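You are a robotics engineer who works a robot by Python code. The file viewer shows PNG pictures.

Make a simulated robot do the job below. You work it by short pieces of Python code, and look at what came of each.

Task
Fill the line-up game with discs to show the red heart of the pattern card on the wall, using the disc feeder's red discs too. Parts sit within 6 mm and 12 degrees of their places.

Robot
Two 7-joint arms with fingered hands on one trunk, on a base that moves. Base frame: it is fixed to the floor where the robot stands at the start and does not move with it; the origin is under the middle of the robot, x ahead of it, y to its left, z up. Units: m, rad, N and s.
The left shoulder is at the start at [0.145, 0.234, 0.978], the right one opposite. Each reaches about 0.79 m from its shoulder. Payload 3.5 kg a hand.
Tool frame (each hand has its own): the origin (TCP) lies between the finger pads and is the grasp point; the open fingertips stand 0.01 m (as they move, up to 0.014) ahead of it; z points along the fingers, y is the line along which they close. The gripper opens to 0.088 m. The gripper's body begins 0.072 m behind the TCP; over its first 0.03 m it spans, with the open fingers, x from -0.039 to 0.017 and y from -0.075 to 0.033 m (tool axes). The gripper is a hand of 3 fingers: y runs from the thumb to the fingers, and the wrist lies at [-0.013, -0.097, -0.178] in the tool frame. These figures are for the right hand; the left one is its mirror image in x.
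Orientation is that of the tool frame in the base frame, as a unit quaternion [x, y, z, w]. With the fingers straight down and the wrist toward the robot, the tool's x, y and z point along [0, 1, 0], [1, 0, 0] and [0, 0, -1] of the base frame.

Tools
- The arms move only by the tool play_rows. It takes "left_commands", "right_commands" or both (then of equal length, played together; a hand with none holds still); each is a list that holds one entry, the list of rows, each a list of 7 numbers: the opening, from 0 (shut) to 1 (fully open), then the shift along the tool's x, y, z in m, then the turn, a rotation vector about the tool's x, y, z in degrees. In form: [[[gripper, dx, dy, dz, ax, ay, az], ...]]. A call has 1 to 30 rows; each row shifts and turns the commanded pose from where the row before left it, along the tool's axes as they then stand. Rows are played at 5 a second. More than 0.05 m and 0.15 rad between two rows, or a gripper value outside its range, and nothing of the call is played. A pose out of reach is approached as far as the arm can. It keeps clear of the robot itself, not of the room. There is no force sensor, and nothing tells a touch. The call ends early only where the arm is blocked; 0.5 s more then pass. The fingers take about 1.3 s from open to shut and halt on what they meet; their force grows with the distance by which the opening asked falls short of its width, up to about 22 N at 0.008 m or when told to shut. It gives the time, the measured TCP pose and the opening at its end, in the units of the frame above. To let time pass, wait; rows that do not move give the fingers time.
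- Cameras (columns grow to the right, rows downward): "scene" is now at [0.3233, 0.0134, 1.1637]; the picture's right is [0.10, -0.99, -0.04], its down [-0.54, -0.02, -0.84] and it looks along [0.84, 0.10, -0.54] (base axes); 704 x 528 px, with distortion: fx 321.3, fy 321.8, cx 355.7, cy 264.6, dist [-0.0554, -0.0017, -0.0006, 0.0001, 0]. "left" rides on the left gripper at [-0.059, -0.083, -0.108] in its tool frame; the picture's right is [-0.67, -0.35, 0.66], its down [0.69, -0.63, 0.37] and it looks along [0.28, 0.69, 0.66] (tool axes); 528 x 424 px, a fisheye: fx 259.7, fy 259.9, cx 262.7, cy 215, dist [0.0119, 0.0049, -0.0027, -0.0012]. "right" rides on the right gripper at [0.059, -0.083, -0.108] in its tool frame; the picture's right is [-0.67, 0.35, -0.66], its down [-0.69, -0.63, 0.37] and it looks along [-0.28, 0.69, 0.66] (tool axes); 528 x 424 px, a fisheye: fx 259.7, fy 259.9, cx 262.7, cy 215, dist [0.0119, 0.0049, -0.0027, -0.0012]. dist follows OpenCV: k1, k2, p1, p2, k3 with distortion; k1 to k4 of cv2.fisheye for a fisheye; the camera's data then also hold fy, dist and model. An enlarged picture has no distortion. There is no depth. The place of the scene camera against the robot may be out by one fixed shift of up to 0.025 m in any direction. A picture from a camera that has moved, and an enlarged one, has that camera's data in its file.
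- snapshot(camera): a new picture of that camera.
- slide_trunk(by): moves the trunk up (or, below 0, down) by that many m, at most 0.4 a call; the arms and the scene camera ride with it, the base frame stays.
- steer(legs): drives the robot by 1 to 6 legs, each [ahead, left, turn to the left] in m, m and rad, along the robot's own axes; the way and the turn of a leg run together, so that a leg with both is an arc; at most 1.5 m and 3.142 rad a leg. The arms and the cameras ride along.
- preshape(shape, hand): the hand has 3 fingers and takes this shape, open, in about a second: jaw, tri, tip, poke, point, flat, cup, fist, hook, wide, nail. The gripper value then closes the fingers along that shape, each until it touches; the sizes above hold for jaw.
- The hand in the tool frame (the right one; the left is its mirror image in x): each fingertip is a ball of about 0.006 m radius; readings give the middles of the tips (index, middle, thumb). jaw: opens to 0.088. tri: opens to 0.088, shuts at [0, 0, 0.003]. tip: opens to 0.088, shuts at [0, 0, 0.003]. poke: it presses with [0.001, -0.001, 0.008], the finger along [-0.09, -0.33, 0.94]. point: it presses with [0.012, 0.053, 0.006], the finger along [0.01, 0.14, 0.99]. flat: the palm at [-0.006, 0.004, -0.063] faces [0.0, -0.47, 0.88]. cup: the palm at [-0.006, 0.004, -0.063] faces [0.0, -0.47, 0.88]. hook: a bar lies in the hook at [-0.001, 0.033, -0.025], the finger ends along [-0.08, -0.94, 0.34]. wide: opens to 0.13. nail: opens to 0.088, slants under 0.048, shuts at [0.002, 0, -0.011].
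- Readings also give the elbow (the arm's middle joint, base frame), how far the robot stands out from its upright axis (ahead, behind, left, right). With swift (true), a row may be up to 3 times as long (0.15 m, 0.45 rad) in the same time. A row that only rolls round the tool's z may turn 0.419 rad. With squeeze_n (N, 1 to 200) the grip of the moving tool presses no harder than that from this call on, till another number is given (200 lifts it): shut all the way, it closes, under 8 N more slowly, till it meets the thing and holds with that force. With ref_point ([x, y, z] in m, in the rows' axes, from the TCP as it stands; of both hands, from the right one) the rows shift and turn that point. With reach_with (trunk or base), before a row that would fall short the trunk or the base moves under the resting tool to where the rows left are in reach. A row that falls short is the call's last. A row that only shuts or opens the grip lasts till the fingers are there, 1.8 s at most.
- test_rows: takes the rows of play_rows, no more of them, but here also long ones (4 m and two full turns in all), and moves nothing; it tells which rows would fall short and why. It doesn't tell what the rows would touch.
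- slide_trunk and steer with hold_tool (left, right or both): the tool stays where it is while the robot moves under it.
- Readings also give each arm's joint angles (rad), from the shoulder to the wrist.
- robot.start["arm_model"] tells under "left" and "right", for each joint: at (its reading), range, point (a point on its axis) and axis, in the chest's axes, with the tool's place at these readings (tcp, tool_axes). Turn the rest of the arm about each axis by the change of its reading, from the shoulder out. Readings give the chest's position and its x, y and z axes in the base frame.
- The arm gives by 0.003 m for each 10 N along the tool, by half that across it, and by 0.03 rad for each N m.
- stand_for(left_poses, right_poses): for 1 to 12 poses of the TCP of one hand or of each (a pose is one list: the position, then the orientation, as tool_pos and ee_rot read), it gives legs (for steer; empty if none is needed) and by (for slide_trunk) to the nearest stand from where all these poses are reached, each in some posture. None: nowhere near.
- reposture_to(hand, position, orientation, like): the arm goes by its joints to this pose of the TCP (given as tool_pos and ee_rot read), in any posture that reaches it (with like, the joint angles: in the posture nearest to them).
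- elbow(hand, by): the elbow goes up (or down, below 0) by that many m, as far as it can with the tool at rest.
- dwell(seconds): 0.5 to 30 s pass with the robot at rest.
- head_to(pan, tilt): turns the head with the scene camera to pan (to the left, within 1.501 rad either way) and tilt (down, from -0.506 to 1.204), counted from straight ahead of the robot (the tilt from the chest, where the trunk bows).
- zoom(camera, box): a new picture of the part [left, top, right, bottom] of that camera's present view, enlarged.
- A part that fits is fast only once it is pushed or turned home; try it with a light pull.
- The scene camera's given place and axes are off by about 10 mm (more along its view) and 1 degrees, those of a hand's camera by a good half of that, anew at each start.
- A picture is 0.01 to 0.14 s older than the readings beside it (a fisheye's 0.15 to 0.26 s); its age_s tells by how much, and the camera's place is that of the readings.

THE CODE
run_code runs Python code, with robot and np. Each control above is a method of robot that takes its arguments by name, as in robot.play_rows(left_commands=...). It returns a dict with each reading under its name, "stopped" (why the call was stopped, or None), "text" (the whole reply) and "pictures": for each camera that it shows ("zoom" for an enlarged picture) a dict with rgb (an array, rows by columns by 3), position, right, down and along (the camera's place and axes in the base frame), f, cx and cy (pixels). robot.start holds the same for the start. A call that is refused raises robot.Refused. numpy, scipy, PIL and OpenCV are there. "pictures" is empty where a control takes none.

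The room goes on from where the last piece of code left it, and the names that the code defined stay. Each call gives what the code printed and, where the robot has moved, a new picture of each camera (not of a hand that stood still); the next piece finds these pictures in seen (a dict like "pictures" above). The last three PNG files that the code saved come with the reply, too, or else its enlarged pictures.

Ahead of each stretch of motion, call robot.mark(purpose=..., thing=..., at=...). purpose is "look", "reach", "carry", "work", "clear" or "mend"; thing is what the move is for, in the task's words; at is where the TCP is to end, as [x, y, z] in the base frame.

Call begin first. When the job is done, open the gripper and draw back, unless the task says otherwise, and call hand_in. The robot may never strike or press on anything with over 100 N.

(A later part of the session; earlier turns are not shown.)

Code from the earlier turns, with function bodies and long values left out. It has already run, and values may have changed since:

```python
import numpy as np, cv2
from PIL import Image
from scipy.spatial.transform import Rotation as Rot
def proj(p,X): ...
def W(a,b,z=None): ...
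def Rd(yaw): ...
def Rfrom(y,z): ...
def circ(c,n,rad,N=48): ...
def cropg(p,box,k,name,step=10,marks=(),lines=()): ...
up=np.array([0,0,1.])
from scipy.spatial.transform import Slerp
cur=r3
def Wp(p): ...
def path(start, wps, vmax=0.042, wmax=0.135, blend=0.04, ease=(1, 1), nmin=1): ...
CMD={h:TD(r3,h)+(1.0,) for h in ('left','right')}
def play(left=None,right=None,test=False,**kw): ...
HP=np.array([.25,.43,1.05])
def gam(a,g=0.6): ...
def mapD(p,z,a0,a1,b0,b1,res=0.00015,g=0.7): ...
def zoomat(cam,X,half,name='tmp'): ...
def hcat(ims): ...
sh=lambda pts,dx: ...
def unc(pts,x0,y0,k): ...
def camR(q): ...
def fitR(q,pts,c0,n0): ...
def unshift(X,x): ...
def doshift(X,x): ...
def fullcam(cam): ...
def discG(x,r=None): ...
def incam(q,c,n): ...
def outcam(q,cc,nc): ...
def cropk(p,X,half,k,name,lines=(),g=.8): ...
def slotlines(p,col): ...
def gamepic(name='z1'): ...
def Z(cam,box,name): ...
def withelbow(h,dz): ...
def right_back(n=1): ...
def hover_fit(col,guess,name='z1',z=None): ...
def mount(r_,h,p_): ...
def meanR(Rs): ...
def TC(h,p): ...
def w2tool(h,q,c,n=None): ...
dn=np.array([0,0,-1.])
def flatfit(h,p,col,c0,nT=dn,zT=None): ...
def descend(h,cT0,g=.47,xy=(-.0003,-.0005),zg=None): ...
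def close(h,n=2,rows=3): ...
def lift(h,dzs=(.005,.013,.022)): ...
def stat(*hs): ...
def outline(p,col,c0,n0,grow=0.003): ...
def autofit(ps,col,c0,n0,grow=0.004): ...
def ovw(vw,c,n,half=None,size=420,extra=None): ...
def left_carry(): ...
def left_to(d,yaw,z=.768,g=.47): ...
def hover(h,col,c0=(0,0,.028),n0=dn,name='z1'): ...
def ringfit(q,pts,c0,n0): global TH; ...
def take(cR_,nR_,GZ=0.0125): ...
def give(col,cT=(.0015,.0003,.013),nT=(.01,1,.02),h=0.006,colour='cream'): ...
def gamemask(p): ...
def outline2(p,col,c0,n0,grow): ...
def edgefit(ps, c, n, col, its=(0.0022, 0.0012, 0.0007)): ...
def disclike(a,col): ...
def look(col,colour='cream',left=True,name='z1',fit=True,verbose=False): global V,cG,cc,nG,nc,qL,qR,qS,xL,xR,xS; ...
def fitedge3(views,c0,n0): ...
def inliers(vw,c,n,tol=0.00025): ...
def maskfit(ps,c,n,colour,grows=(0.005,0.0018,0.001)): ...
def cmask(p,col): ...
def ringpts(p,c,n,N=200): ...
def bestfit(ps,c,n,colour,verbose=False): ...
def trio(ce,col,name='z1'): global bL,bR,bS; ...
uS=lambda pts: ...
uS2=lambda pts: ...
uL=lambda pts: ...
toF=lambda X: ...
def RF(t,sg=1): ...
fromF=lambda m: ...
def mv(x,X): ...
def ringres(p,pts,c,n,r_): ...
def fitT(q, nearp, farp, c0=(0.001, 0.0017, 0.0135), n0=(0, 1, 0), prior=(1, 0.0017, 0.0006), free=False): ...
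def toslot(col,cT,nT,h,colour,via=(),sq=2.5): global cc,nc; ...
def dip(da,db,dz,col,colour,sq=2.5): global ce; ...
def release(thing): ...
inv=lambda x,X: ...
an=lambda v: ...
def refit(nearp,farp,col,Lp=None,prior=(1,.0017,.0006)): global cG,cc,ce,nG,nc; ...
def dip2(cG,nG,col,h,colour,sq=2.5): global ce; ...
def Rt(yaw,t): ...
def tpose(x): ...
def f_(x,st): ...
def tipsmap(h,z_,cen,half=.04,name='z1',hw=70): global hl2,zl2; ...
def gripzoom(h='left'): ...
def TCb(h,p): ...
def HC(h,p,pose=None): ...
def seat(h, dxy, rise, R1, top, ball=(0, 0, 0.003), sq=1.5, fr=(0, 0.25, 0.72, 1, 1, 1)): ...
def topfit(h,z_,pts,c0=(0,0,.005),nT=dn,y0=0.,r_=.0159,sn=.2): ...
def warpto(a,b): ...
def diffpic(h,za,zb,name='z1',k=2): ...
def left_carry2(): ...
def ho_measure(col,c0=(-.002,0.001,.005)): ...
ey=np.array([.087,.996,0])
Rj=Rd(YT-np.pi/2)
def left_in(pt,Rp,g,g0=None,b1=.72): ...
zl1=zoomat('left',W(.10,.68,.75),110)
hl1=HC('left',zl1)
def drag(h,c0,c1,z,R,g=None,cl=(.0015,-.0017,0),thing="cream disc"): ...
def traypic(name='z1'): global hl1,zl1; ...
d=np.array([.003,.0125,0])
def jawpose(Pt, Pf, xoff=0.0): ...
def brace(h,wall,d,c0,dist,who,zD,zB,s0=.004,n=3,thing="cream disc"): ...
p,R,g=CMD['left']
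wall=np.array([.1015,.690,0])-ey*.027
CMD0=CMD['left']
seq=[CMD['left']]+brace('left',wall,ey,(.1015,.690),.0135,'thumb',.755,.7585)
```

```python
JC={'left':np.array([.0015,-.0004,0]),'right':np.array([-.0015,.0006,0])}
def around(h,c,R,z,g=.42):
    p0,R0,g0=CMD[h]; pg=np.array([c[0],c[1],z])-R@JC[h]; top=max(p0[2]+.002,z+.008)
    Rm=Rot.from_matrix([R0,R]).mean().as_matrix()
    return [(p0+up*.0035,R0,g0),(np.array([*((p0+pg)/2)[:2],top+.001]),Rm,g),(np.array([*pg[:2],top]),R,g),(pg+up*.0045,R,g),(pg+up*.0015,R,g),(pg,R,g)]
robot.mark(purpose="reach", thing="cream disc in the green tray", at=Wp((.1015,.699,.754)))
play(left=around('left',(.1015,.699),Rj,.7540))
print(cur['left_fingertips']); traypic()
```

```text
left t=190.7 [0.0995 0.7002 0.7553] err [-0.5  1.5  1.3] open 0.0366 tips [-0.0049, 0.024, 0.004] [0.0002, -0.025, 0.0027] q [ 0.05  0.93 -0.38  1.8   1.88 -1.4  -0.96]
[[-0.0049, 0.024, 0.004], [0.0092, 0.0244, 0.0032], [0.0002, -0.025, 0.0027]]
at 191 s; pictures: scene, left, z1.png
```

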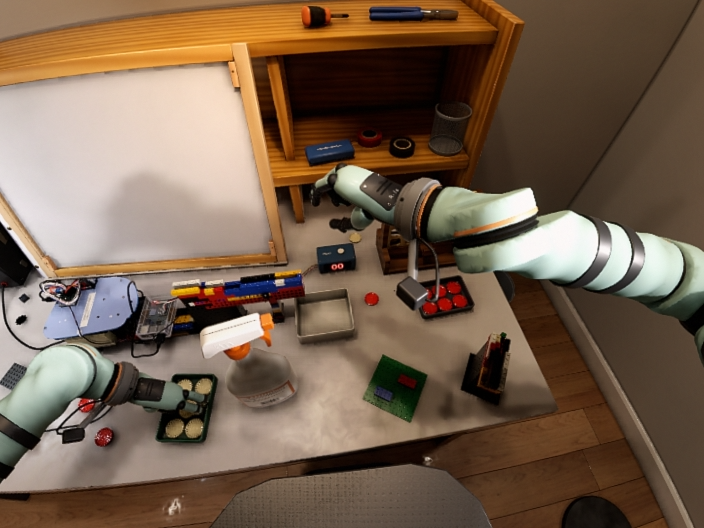

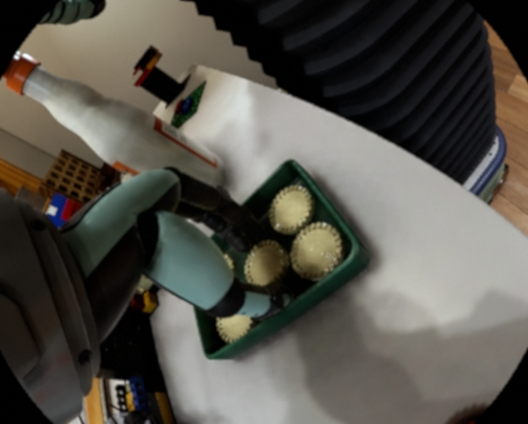

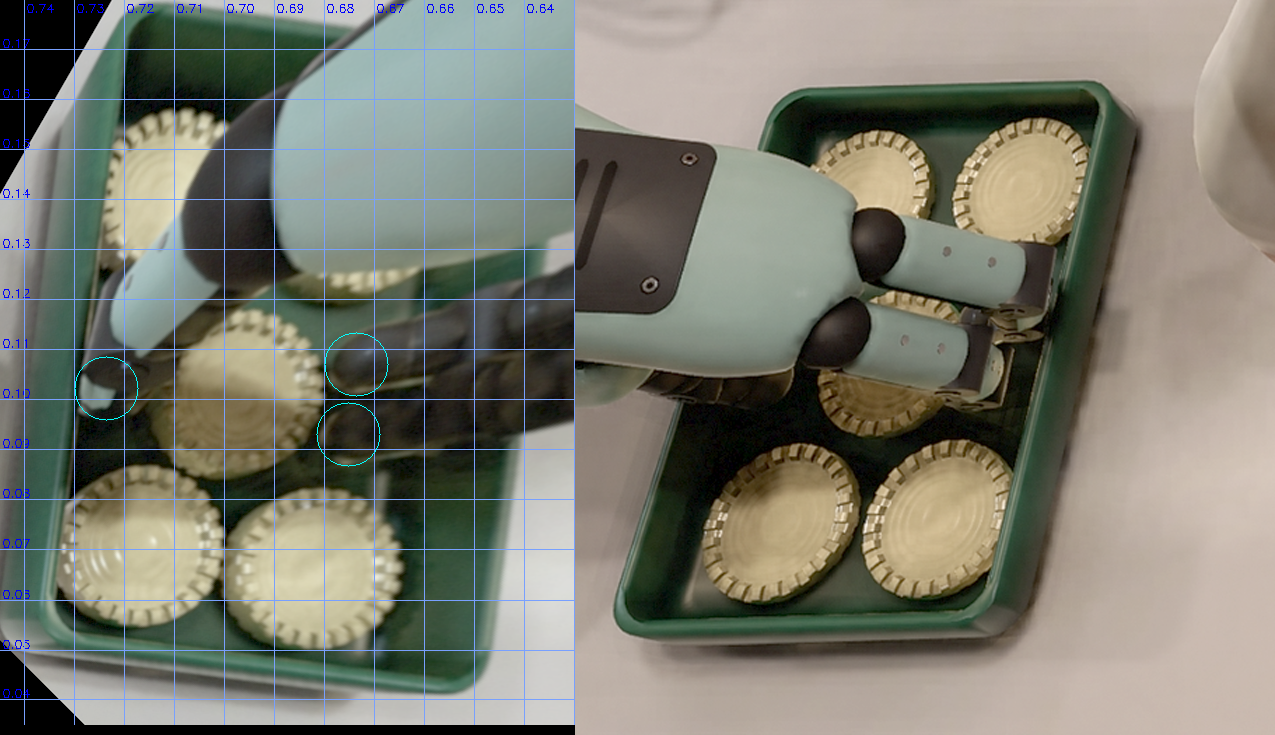

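```python
p,R,g=CMD['left']; play(left=[(p,R,0)]*2,squeeze_n=2); print(cur['left_fingertips'])
def rimpic(name='z1',cen=(.11,.695)):
    global zl1,hl1
    zl1=zoomat('left',W(*cen,.755),125); hl1=HC('left',zl1)
    A=mapD(hl1,.7595,.035,.18,.64,.755,res=.0002,g=.55)
    Image.fromarray(hcat([A,cropg(dict(rgb=gam(gripzoom()['rgb'],.55)),(0,0,528,528),1.5,None)])).save(name+'.png')
rimpic(); zg0=gripzoom()
```

```text
left t=191.6 [0.0993 0.7002 0.7554] err [-0.6  1.4  1.4] open 0.0251 tips [-0.0056, 0.0186, 0.0041] [0.0004, -0.0214, 0.0024] q [ 0.05  0.93 -0.38  1.8   1.88 -1.4  -0.96]
[[-0.0056, 0.0186, 0.0041], [0.01, 0.019, 0.0026], [0.0004, -0.0214, 0.0024]]
at 192 s; pictures: scene, left, z1.png
```

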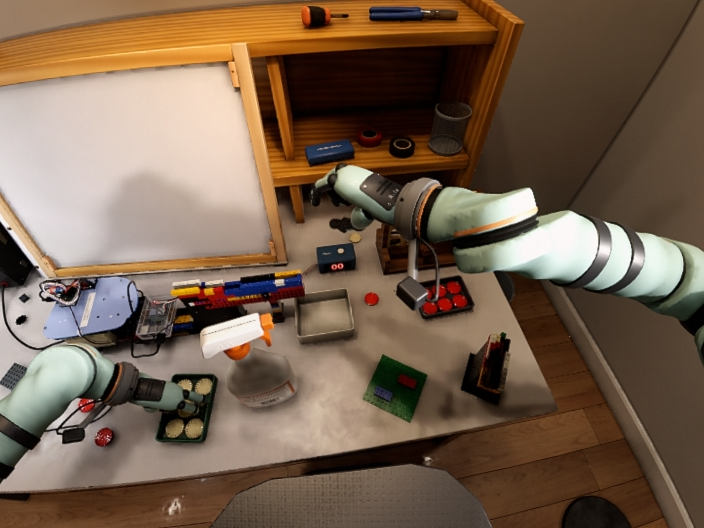

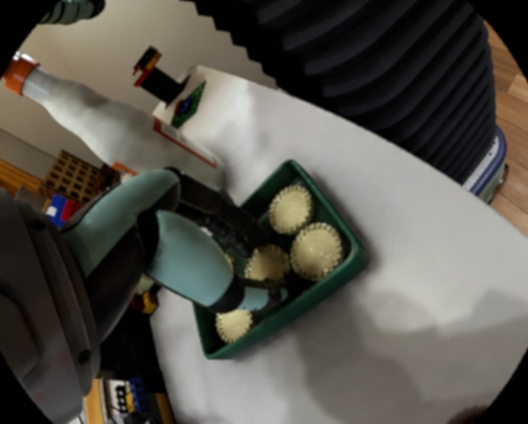

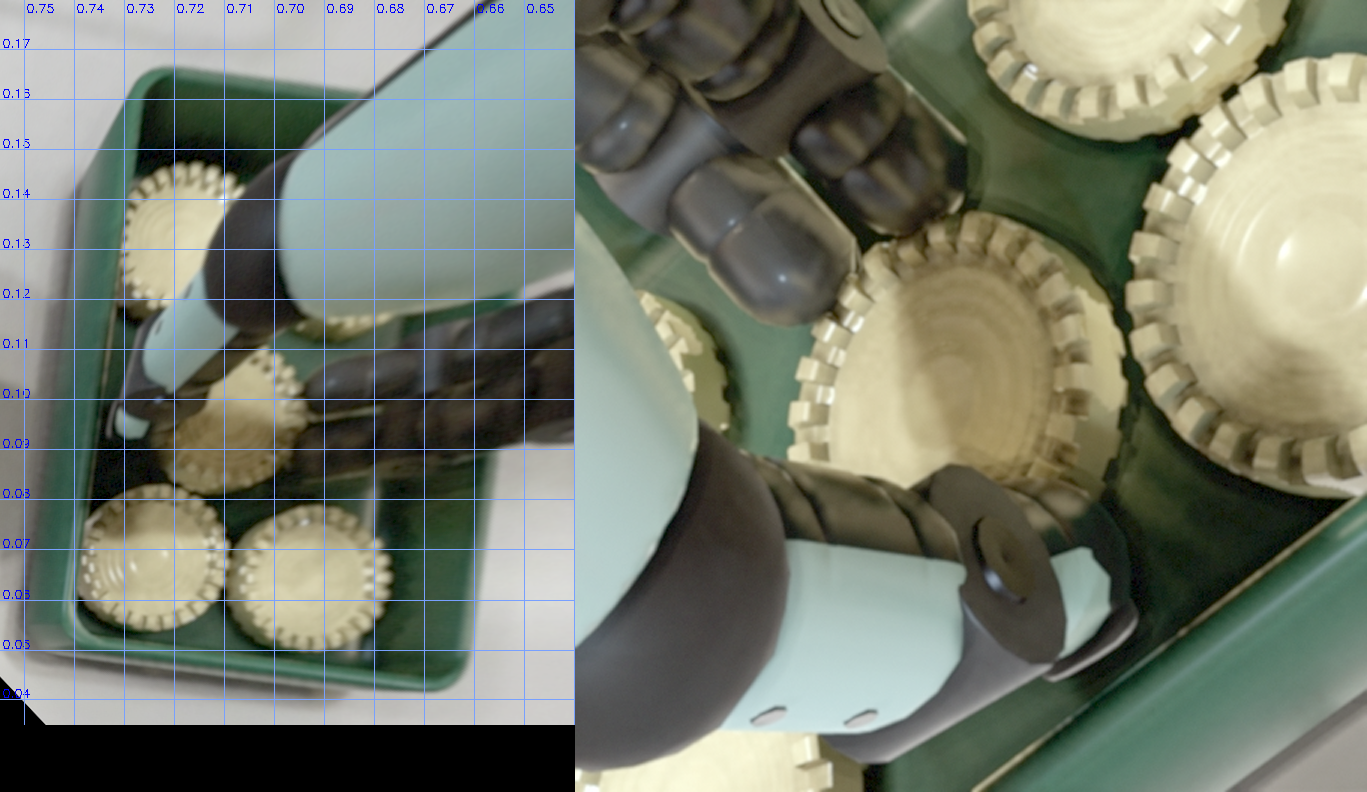

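```python
pts=unc(sh([(790,420),(795,365),(812,322),(838,285),(865,255),(900,232),(935,215),(975,211),(1010,222),(1045,245),(1070,290),(1088,340),(1090,385),(1080,440),(790,452)],575),0,0,1.5)
for y0 in (-.001,0,.001):
    c,n=topfit('left',zg0,pts,nT=dn,y0=y0,sn=.01); print(CMD['left'][0]+CMD['left'][1]@c)
Image.fromarray(ovw([(TCb('left',zg0),pts)],c,n,size=700,extra=lambda p:[proj(p,circ(np.array(t_),np.array(t_)-p['position'],.0064,60)) for t_ in cur['left_fingertips']])[0]).save('z1.png')
```

```text
disc in tool [ 3.17 -1.03  9.  ] [-0.006 -0.018 -1.   ] r 15.98 rms 1.22
[0.1032 0.6995 0.745 ]
disc in tool [ 3.83 -0.05 10.24] [-0.01  -0.021 -1.   ] r 16.08 rms 1.26
[0.1038 0.6985 0.7438]
disc in tool [ 4.53  0.93 11.5 ] [-0.013 -0.023 -1.   ] r 16.20 rms 1.30
[0.1044 0.6974 0.7425]
at 192 s; pictures: z1.png
```

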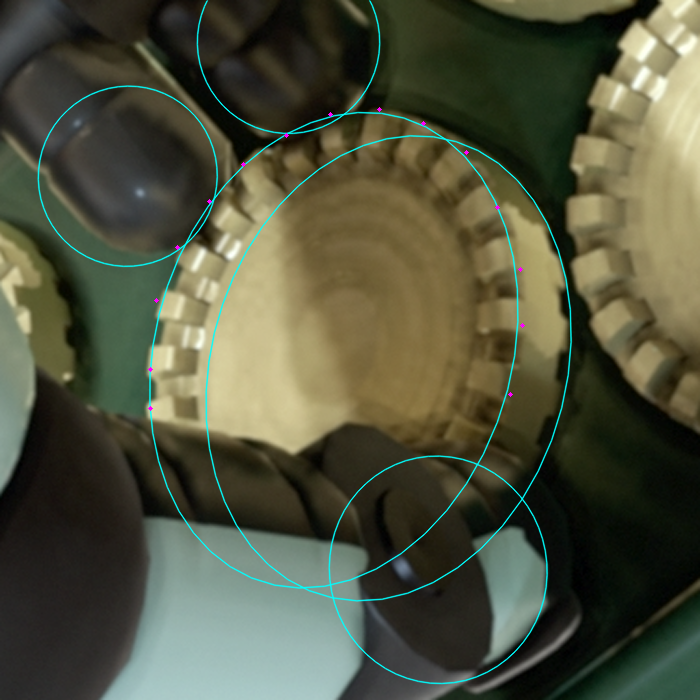

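```python
def seat(h,dxy,rise,R1,top,ball=(0,0,.003),sq=2,fr=(0,.25,.72,1,1,1),pre=.0012):
    p,R,_=CMD[h]; b=np.array(ball); B0=p+R@b; sl=Slerp([0,1],Rot.from_matrix([R,R1])); seq=[(p-up*pre,R,0)] if pre else []
    for k,(f_,z_) in enumerate(zip(fr,(.45*top,.9*top,top,top-.001,rise+.006,rise))):
        Rk=sl(min(1,k/3)).as_matrix(); seq.append((B0+np.array([dxy[0]*f_,dxy[1]*f_,z_])-Rk@b,Rk,0))
    play(**{h:seq},squeeze_n=sq)
robot.mark(purpose="work", thing="cream disc, seated deeper in the fingers on the tray's corner", at=Wp((.1558,.7205,.766)))
seat('left',(.053,.021),.012,Rd(-2.06),.026,ball=(.0025,-.001,.003))
print(cur['left_fingertips'])
zg1=gripzoom(); Image.fromarray(cropg(dict(rgb=gam(zg1['rgb'],.55)),(0,0,528,528),2,None)).save('z1.png')
Image.fromarray(gam(zoomat('scene',W(.14,.71,.76),44)['rgb'],.6)).save('z2.png')
```

```text
left t=193.4 [0.1513 0.721  0.7682] err [-1.6  0.2  2.2] open 0.0 tips [-0.0049, 0.0024, 0.004] [-0.0004, -0.0096, 0.0024] q [ 0.36  0.93 -0.51  1.52  2.15 -1.76 -1.2 ]
[[-0.0049, 0.0024, 0.004], [0.0092, 0.0043, 0.0044], [-0.0004, -0.0096, 0.0024]]
at 193 s; pictures: scene, left, z1.png, z2.png
```

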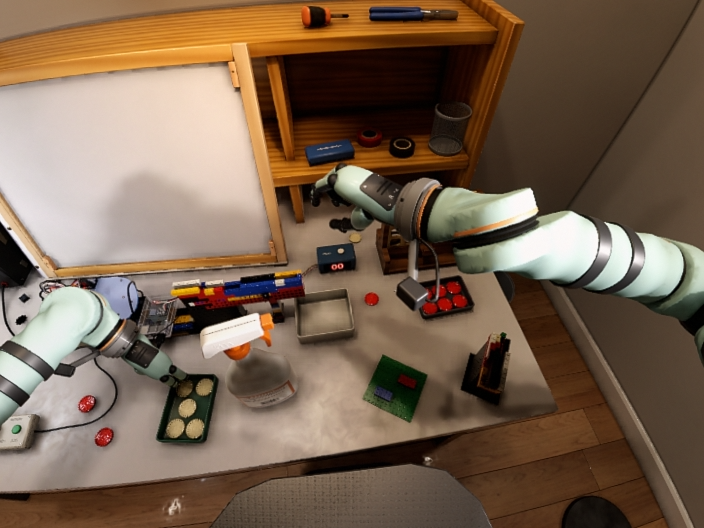

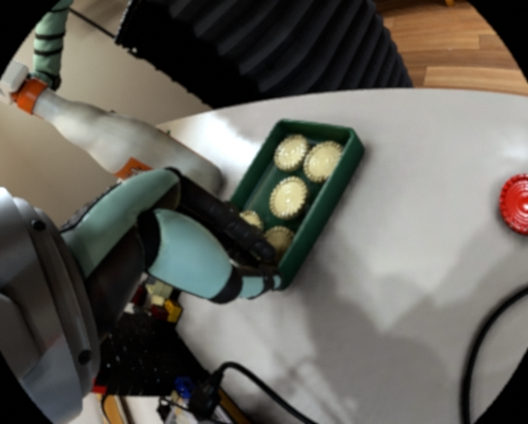

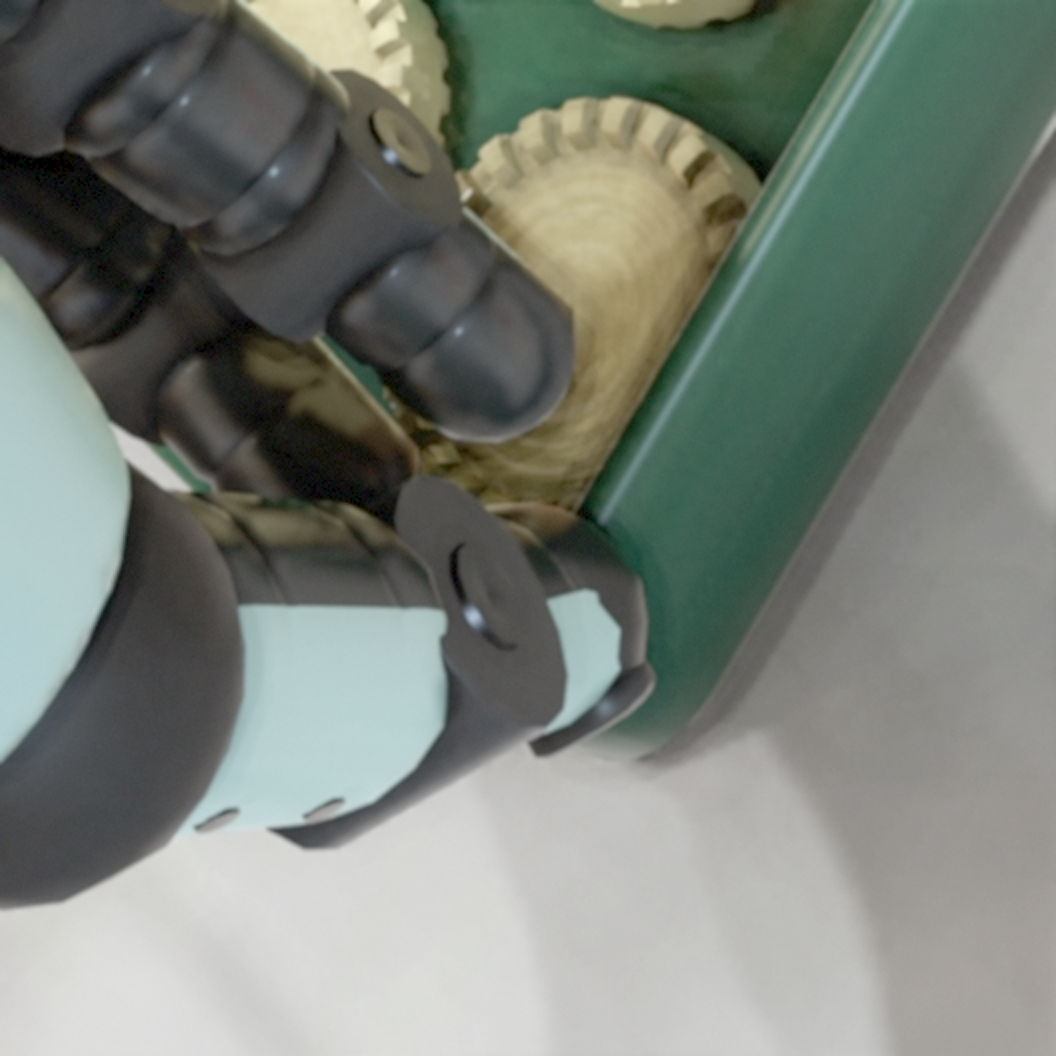

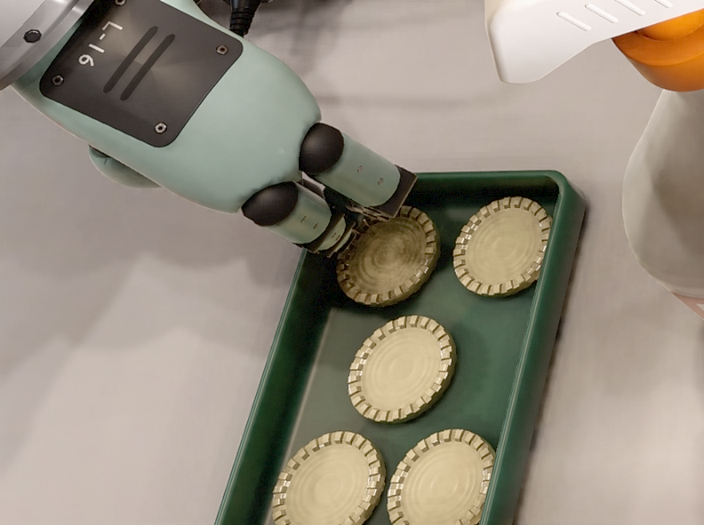

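```python
def traypic(name='z1',cen=(.105,.695)):
    global zl1,hl1
    zl1=zoomat('left',W(*cen,.75),115); hl1=HC('left',zl1); b0,b1=cen[1]-.055,cen[1]+.06
    A=mapD(hl1,.748,.035,.18,b0,b1,res=.0002,g=.55); p0,R0,_=CMD['left']
    for t_ in cur['left_fingertips']:
        X=p0+R0@np.array(t_); cv2.circle(A,(int((b1-X[1])/.0002),int((.18-X[0])/.0002)),32,(0,255,255),1)
    Image.fromarray(hcat([A,cropg(dict(rgb=gam(zoomat('scene',W(*cen,.76),44)['rgb'],.6)),(100,0,600,525),1.4,None)])).save(name+'.png')
traypic()
```

```text
at 193 s; pictures: z1.png
```

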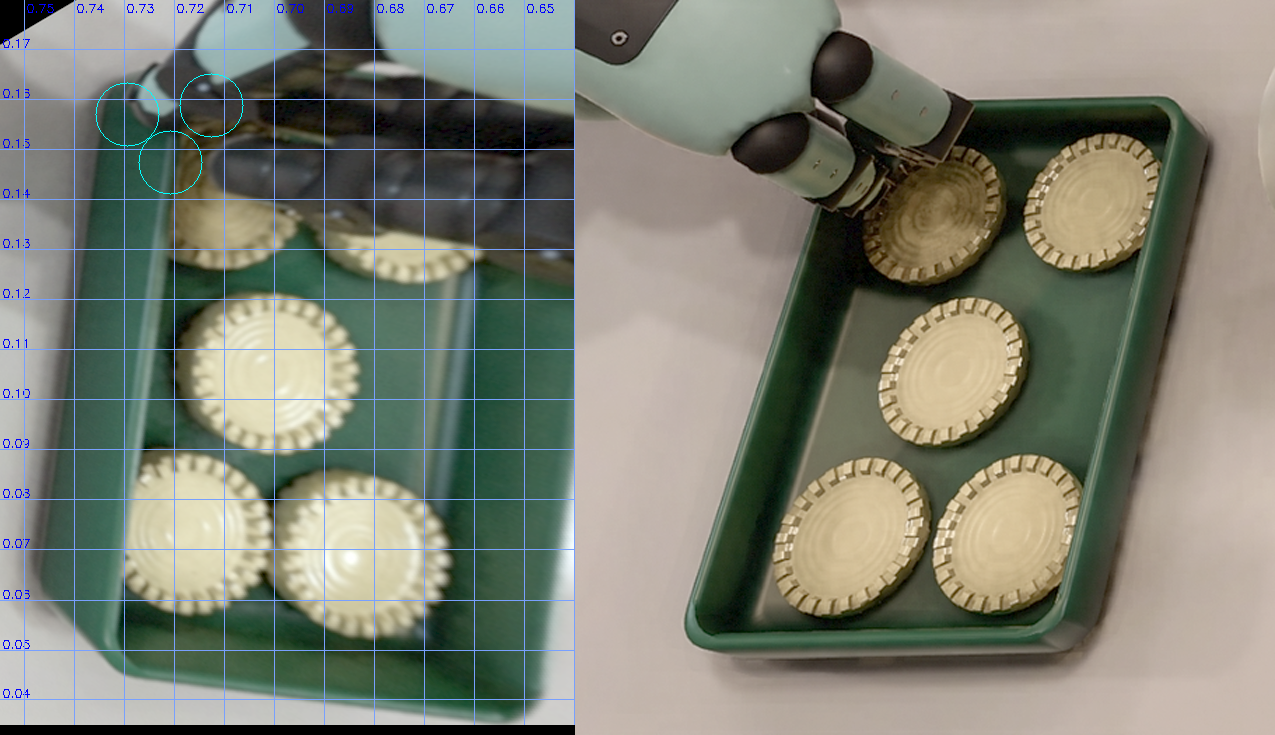

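```python
p,R,g=CMD['left']; pg=np.array([.104,.6985,.757])-Rj@JC['left']
robot.mark(purpose="mend", thing="cream disc in the green tray, gripped anew lower down", at=Wp(pg-up*.005))
play(left=[(p_,R_,.42) for p_,R_,_ in path(CMD['left'],[(p+up*.012,R,.42),(pg+up*.018,Rj,.42),(pg,Rj,.42)],vmax=.016,wmax=.1,blend=.006)])
print(cur['left_fingertips']); traypic(); zg0=gripzoom()
```

```text
left t=195.3 [0.1015 0.6965 0.7588] err [-1.  -1.7  1.8] open 0.0366 tips [-0.0055, 0.0244, 0.0032] [-0.0001, -0.0244, 0.003] q [ 0.06  0.93 -0.38  1.81  1.88 -1.41 -0.95]
[[-0.0055, 0.0244, 0.0032], [0.0089, 0.025, 0.0035], [-0.0001, -0.0244, 0.003]]
at 195 s; pictures: scene, left, z1.png
```

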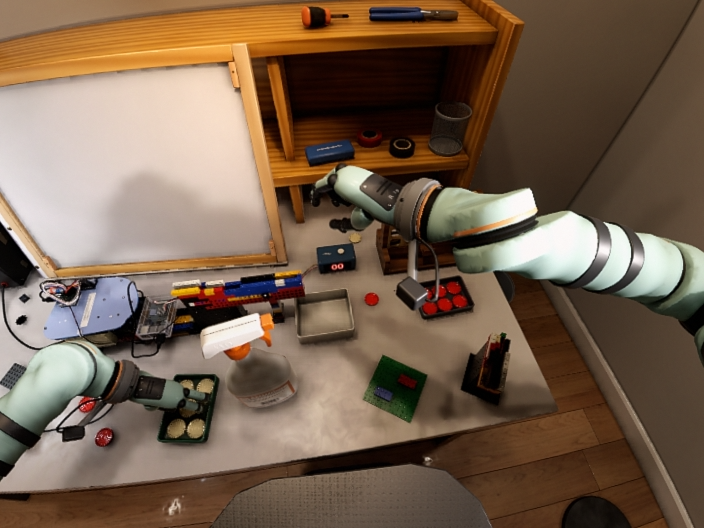

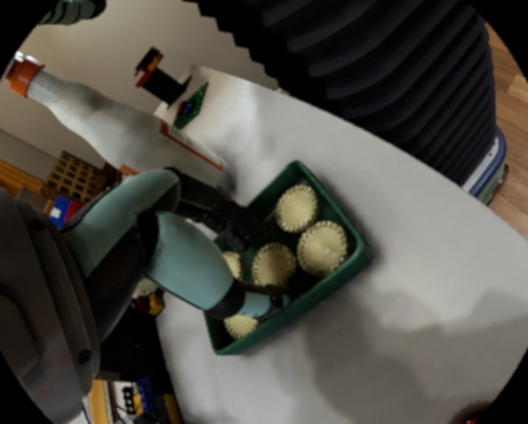

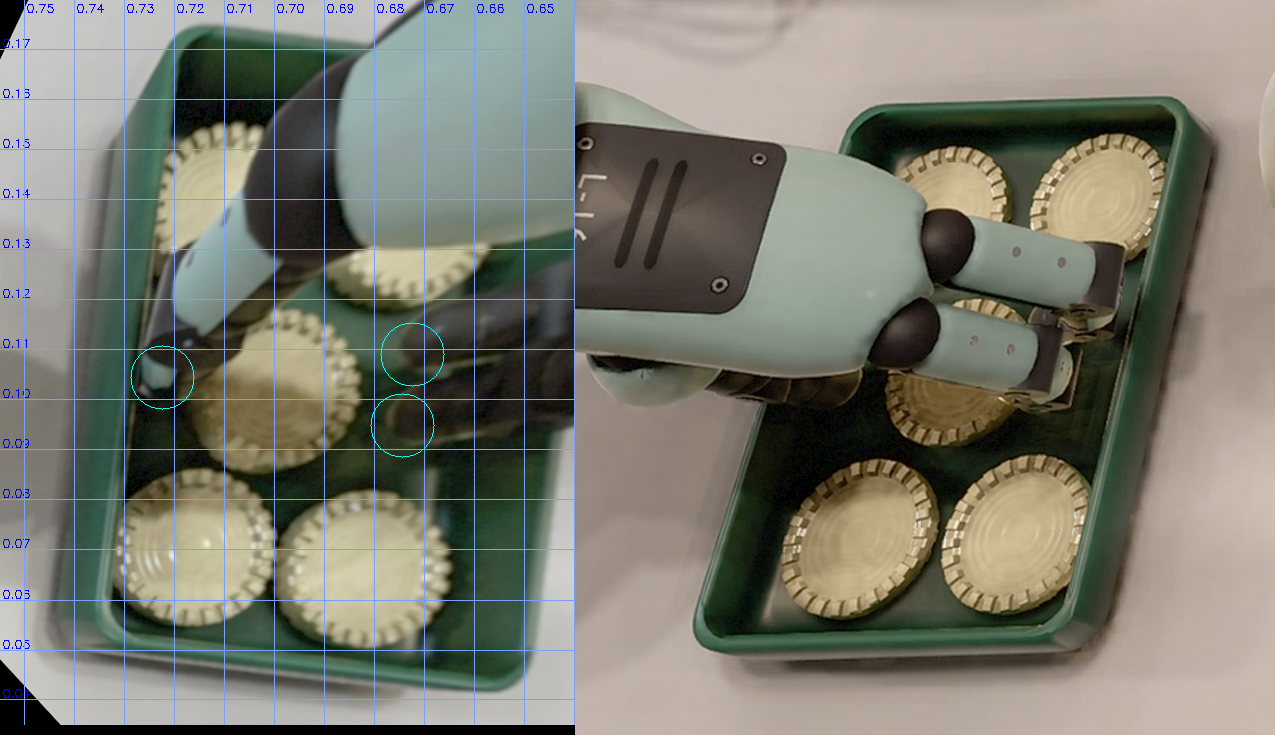

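```python
p,R,g=CMD['left']; l=np.array([-.001,.0008,0])
play(left=[(p+l-up*.002,R,g),(p+l-up*.004,R,g),(p+l-up*.005,R,g)])
print(cur['left_fingertips']); zg1=gripzoom(); diffpic('left',zg0,zg1,'z2',1.6); traypic()
```

```text
left t=196.3 [0.1018 0.6976 0.7546] err [ 0.3 -1.4  2.6] open 0.0356 tips [-0.0055, 0.0244, 0.0032] [-0.0001, -0.0244, 0.003] q [ 0.06  0.92 -0.38  1.79  1.87 -1.4  -0.96]
[[-0.0055, 0.0244, 0.0032], [0.0093, 0.0234, 0.0031], [-0.0001, -0.0244, 0.003]]
at 196 s; pictures: scene, left, z2.png, z1.png
```

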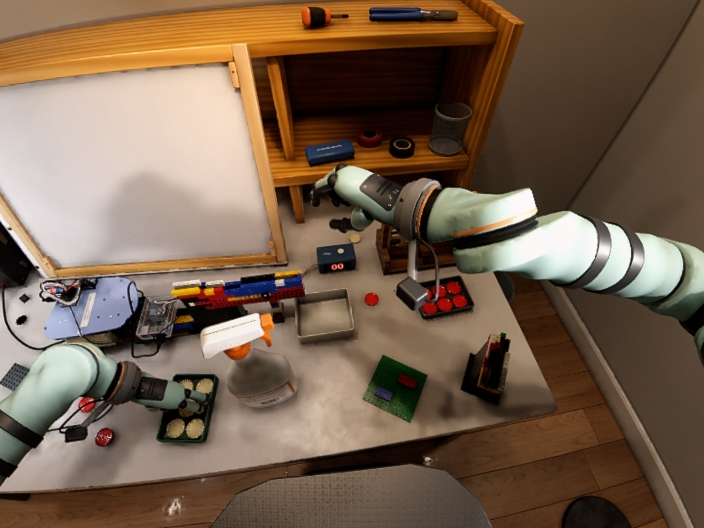

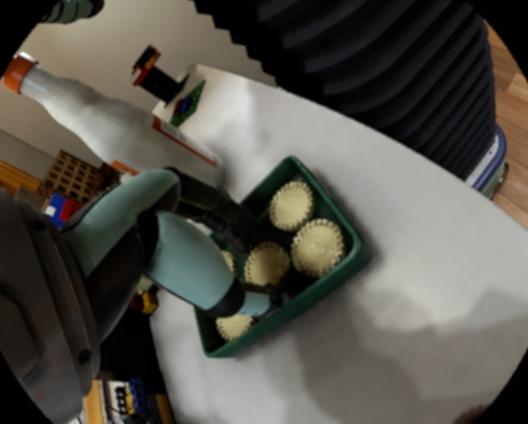

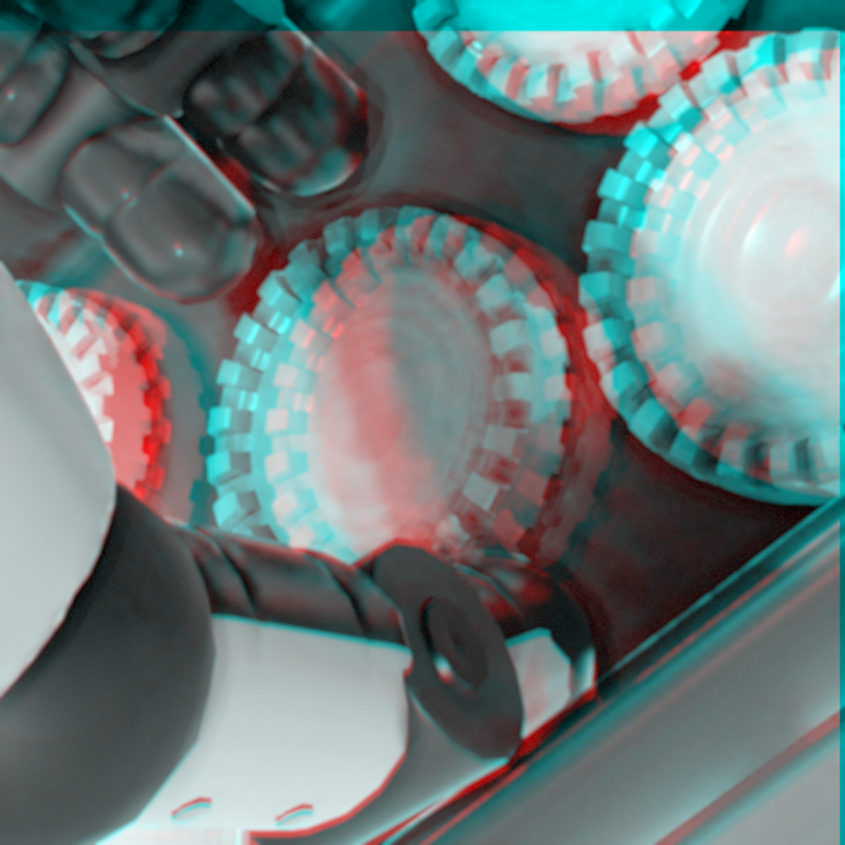

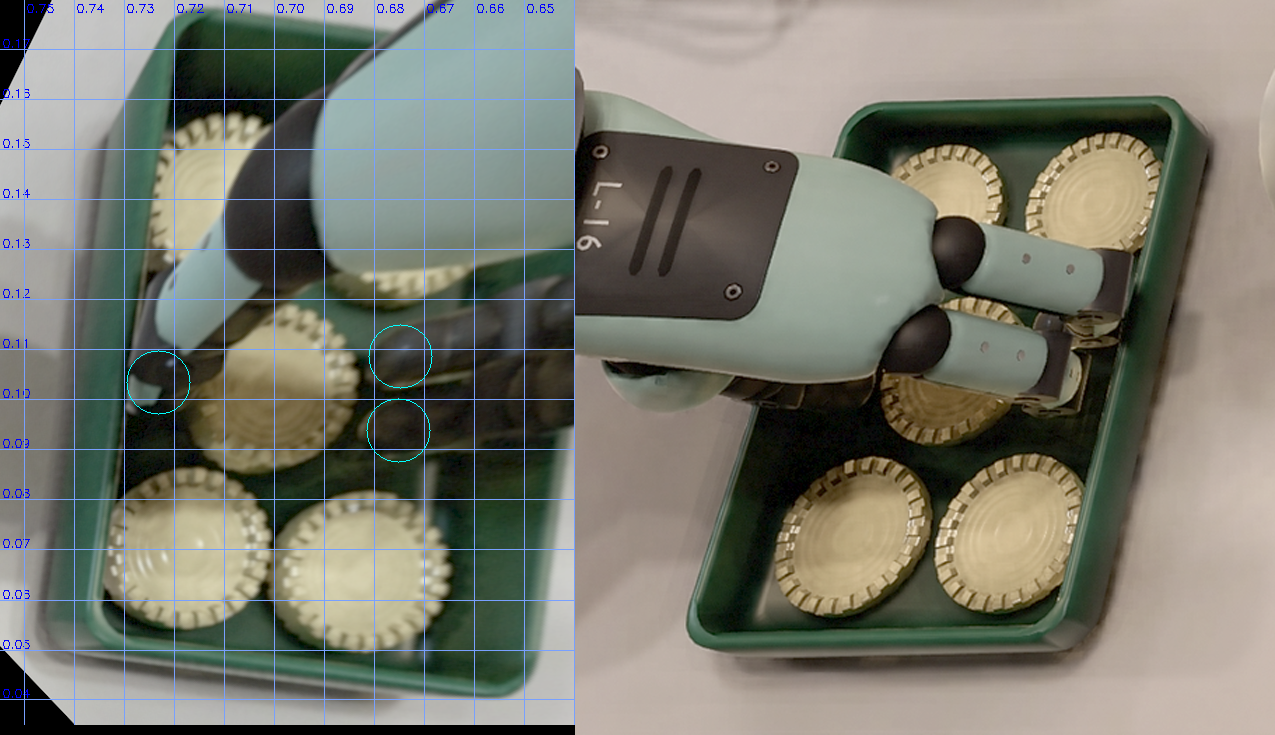

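```python
p,R,g=CMD['left']; play(left=[(p,R,0)]*2,squeeze_n=2); print(cur['left_fingertips'])
rimpic(); zg2=gripzoom()
```

```text
left t=197.2 [0.1018 0.6975 0.7546] err [ 0.4 -1.5  2.6] open 0.0283 tips [-0.0053, 0.0189, 0.0026] [0.0001, -0.0216, 0.0025] q [ 0.06  0.92 -0.38  1.79  1.87 -1.4  -0.96]
[[-0.0053, 0.0189, 0.0026], [0.009, 0.0195, 0.0032], [0.0001, -0.0216, 0.0025]]
at 197 s; pictures: scene, left, z1.png
```

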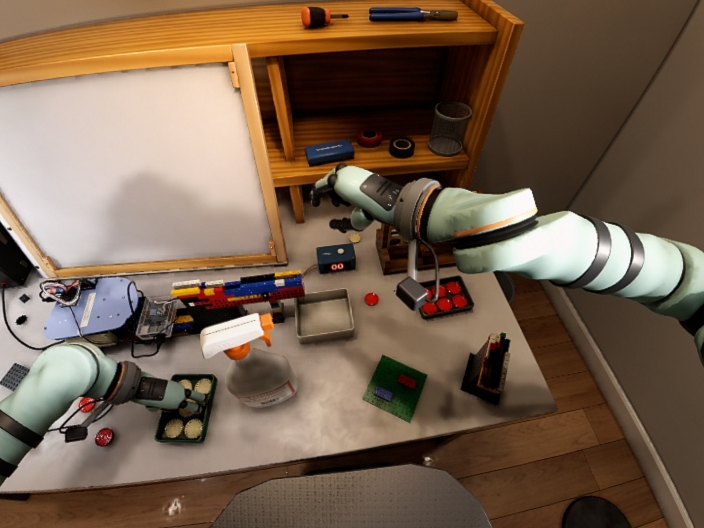

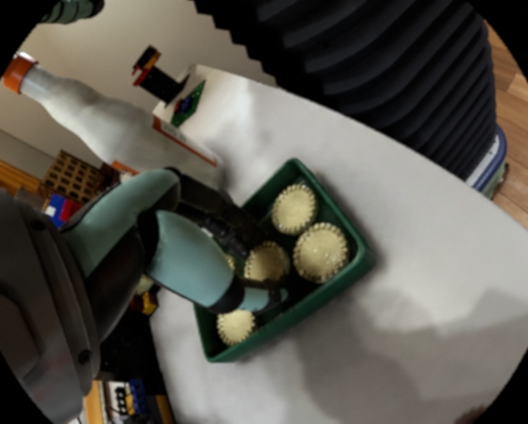

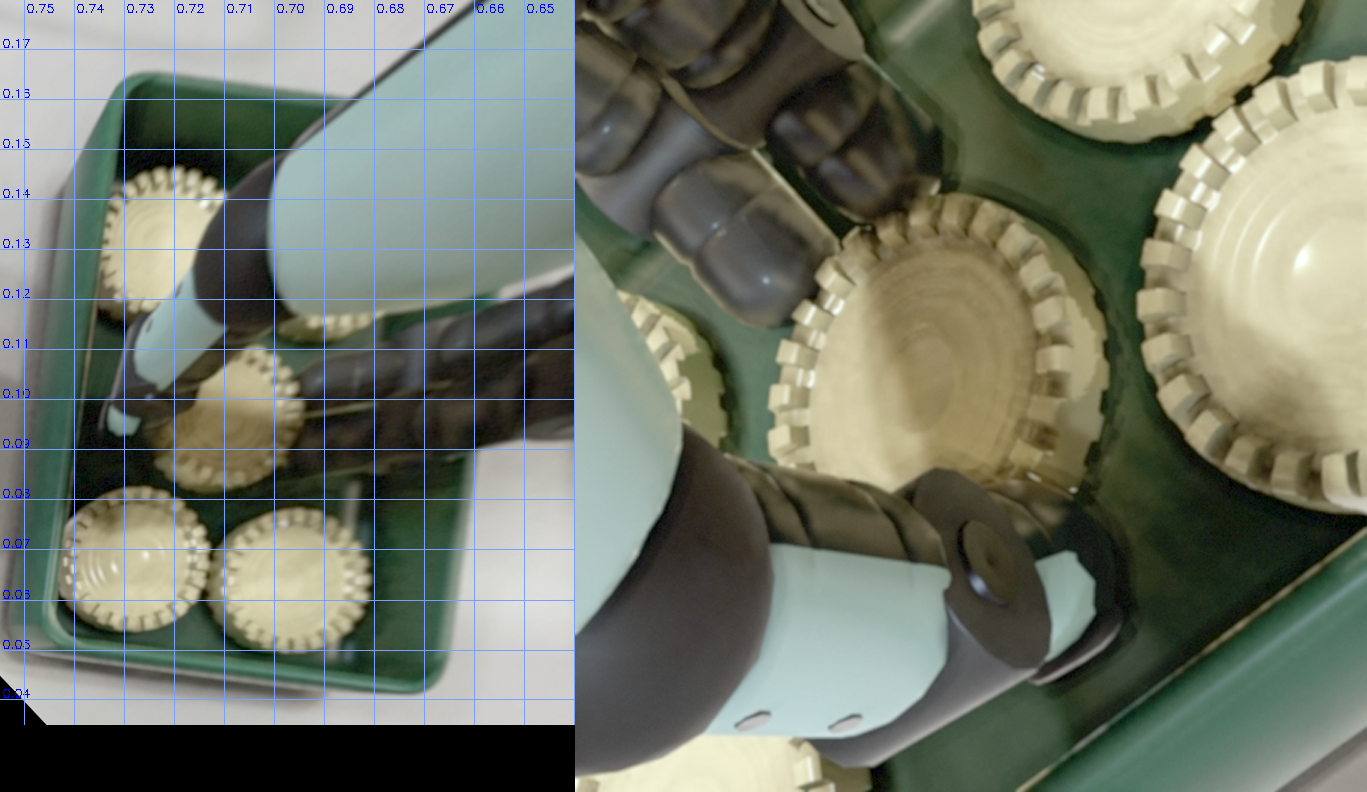

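```python
pts=unc(sh([(768,440),(770,390),(778,345),(795,305),(815,268),(840,238),(875,215),(912,198),(950,193),(990,200),(1025,228),(1052,270),(1068,320),(1070,365),(1062,430)],575),0,0,1.5)
for y0 in (-.001,0):
    c,n=topfit('left',zg2,pts,nT=dn,y0=y0,sn=.01); print(CMD['left'][0]+CMD['left'][1]@c)
```

```text
disc in tool [ 1.77 -1.04  7.04] [ 0.001 -0.026 -1.   ] r 16.02 rms 0.95
[0.1033 0.6999 0.745 ]
disc in tool [ 2.46 -0.07  8.28] [-0.001 -0.028 -1.   ] r 16.16 rms 1.01
[0.1039 0.6989 0.7437]
at 197 s; pictures: none, as the robot has not moved
```

```python
robot.mark(purpose="work", thing="cream disc, seated deeper in the fingers on the tray's corner", at=Wp((.1547,.7241,.766)))
seat('left',(.0514,.0242),.0138,Rd(-2.06),.026,ball=(.002,-.001,.003),pre=0)
print(cur['left_fingertips'])
zg1=gripzoom(); Image.fromarray(cropg(dict(rgb=gam(zg1['rgb'],.55)),(0,0,528,528),2,None)).save('z1.png')
Image.fromarray(gam(zoomat('scene',W(.14,.71,.76),44)['rgb'],.6)).save('z2.png')
```

```text
left t=198.9 [0.1539 0.7229 0.7671] err [ 1.1 -1.2  1.3] open 0.0274 tips [-0.005, 0.0202, 0.0038] [0.0001, -0.0216, 0.0025] q [ 0.36  0.92 -0.51  1.5   2.15 -1.76 -1.21]
[[-0.005, 0.0202, 0.0038], [0.0089, 0.02, 0.0041], [0.0001, -0.0216, 0.0025]]
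at 199 s; pictures: scene, left, z1.png, z2.png
```

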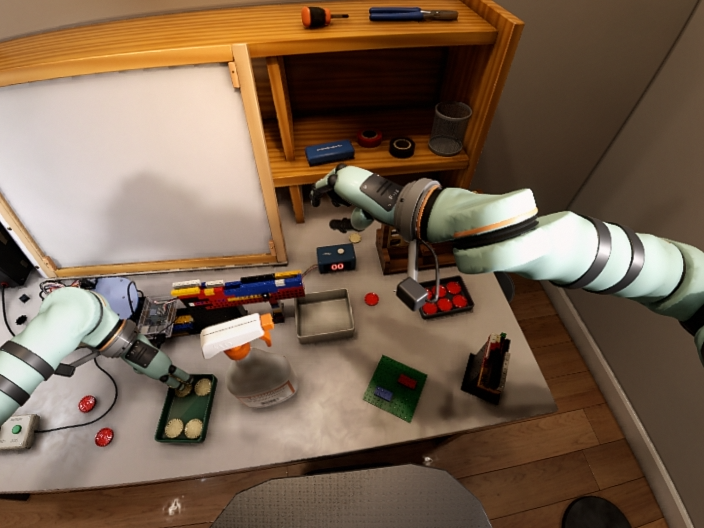

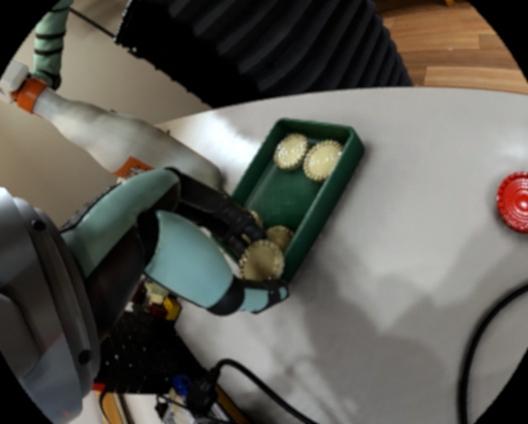

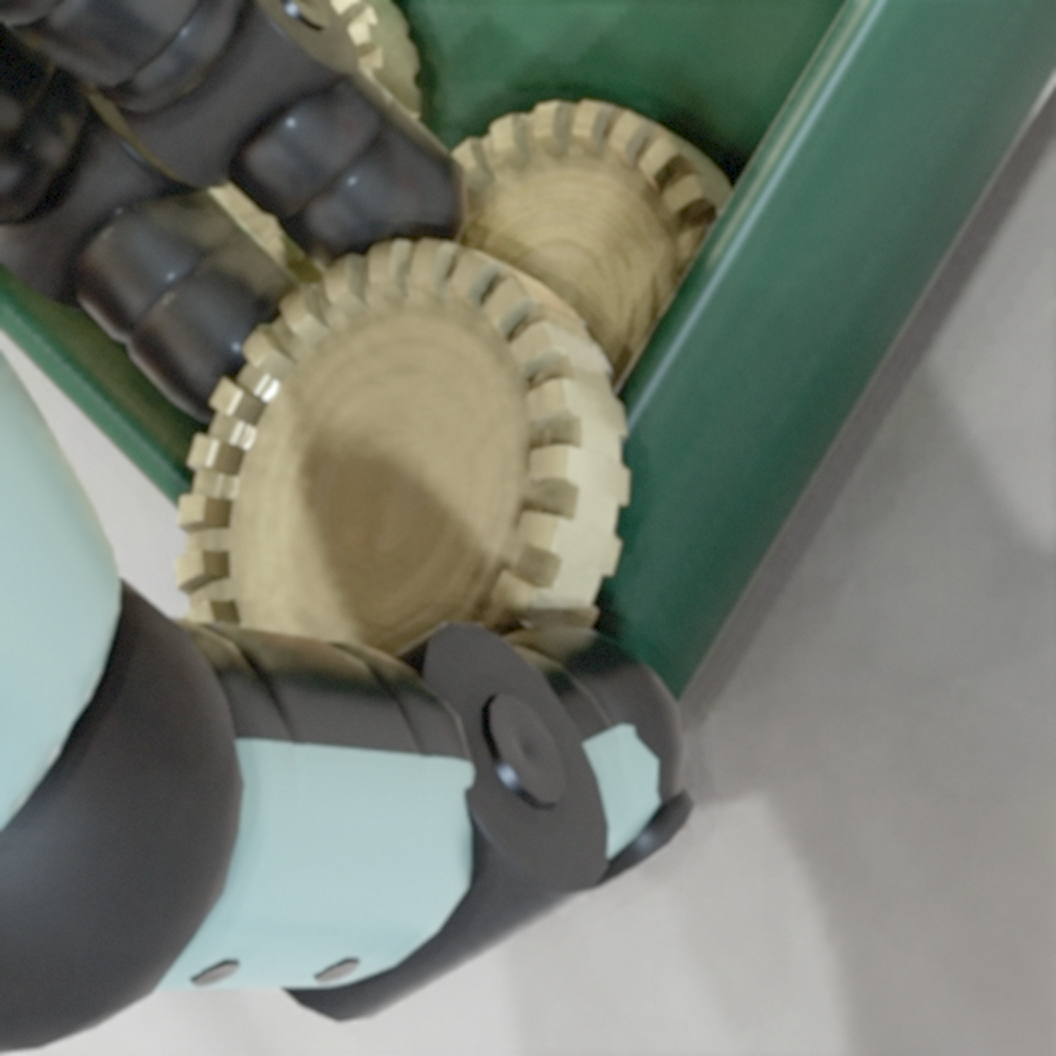

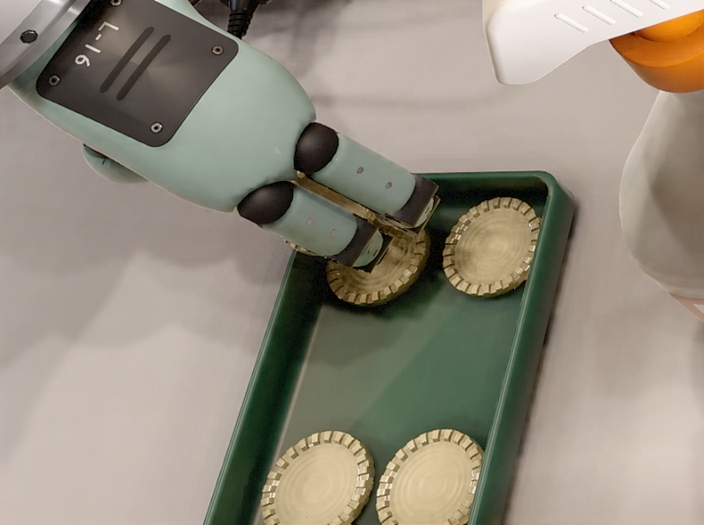

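```python
pts1=unc([(177,575),(179,520),(187,462),(210,400),(245,345),(280,302),(325,270),(370,247),(412,238),(455,243),(495,268),(530,298),(556,345),(568,410),(568,470),(555,530),(530,585),(188,612)],0,0,2)
for y0 in (-.0005,.0005): c,n=topfit('left',zg1,pts1,y0=y0)
c,n=topfit('left',zg1,pts1,y0=-.0003)
Image.fromarray(ovw([(TCb('left',zg1),pts1)],c,n,size=600,extra=lambda p:[proj(p,circ(np.array(t_),np.array(t_)-p['position'],.0064,60)) for t_ in cur['left_fingertips']])[0]).save('z1.png')
```

```text
disc in tool [ 1.83 -0.42  1.69] [-0.044  0.008 -0.999] r 15.21 rms 1.07
disc in tool [2.57 0.57 2.93] [-0.044  0.008 -0.999] r 15.38 rms 0.95
disc in tool [ 1.98 -0.22  1.94] [-0.044  0.008 -0.999] r 15.24 rms 1.04
at 199 s; pictures: z1.png
```

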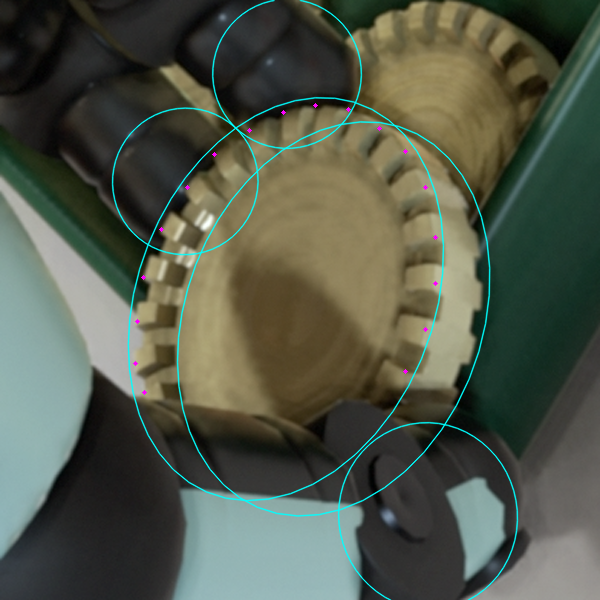

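```python
p,R,_=CMD['left']
robot.mark(purpose="carry", thing="cream disc to the right hand", at=Wp(HP))
play(left=path(CMD['left'],[(p+np.array([0,0,.02]),R,0),(p+np.array([-.005,0,.055]),Rd(-1.75),0)],vmax=.022,blend=.01),squeeze_n=4)
print(cur['left_fingertips']); zg2=gripzoom(); diffpic('left',zg1,zg2,'z1',1.6); Image.fromarray(cropg(dict(rgb=gam(zg2['rgb'],.55)),(0,0,528,528),2,None)).save('z2.png')
```

```text
left t=200.3 [0.1469 0.7238 0.8219] err [-0.8 -0.3  1.1] open 0.0273 tips [-0.0038, 0.0189, 0.0033] [0.0001, -0.0216, 0.0025] q [ 0.23  1.05 -0.37  1.75  2.13 -1.58 -0.93]
[[-0.0038, 0.0189, 0.0033], [0.0099, 0.0193, 0.0028], [0.0001, -0.0216, 0.0025]]
at 200 s; pictures: scene, left, z1.png, z2.png
```

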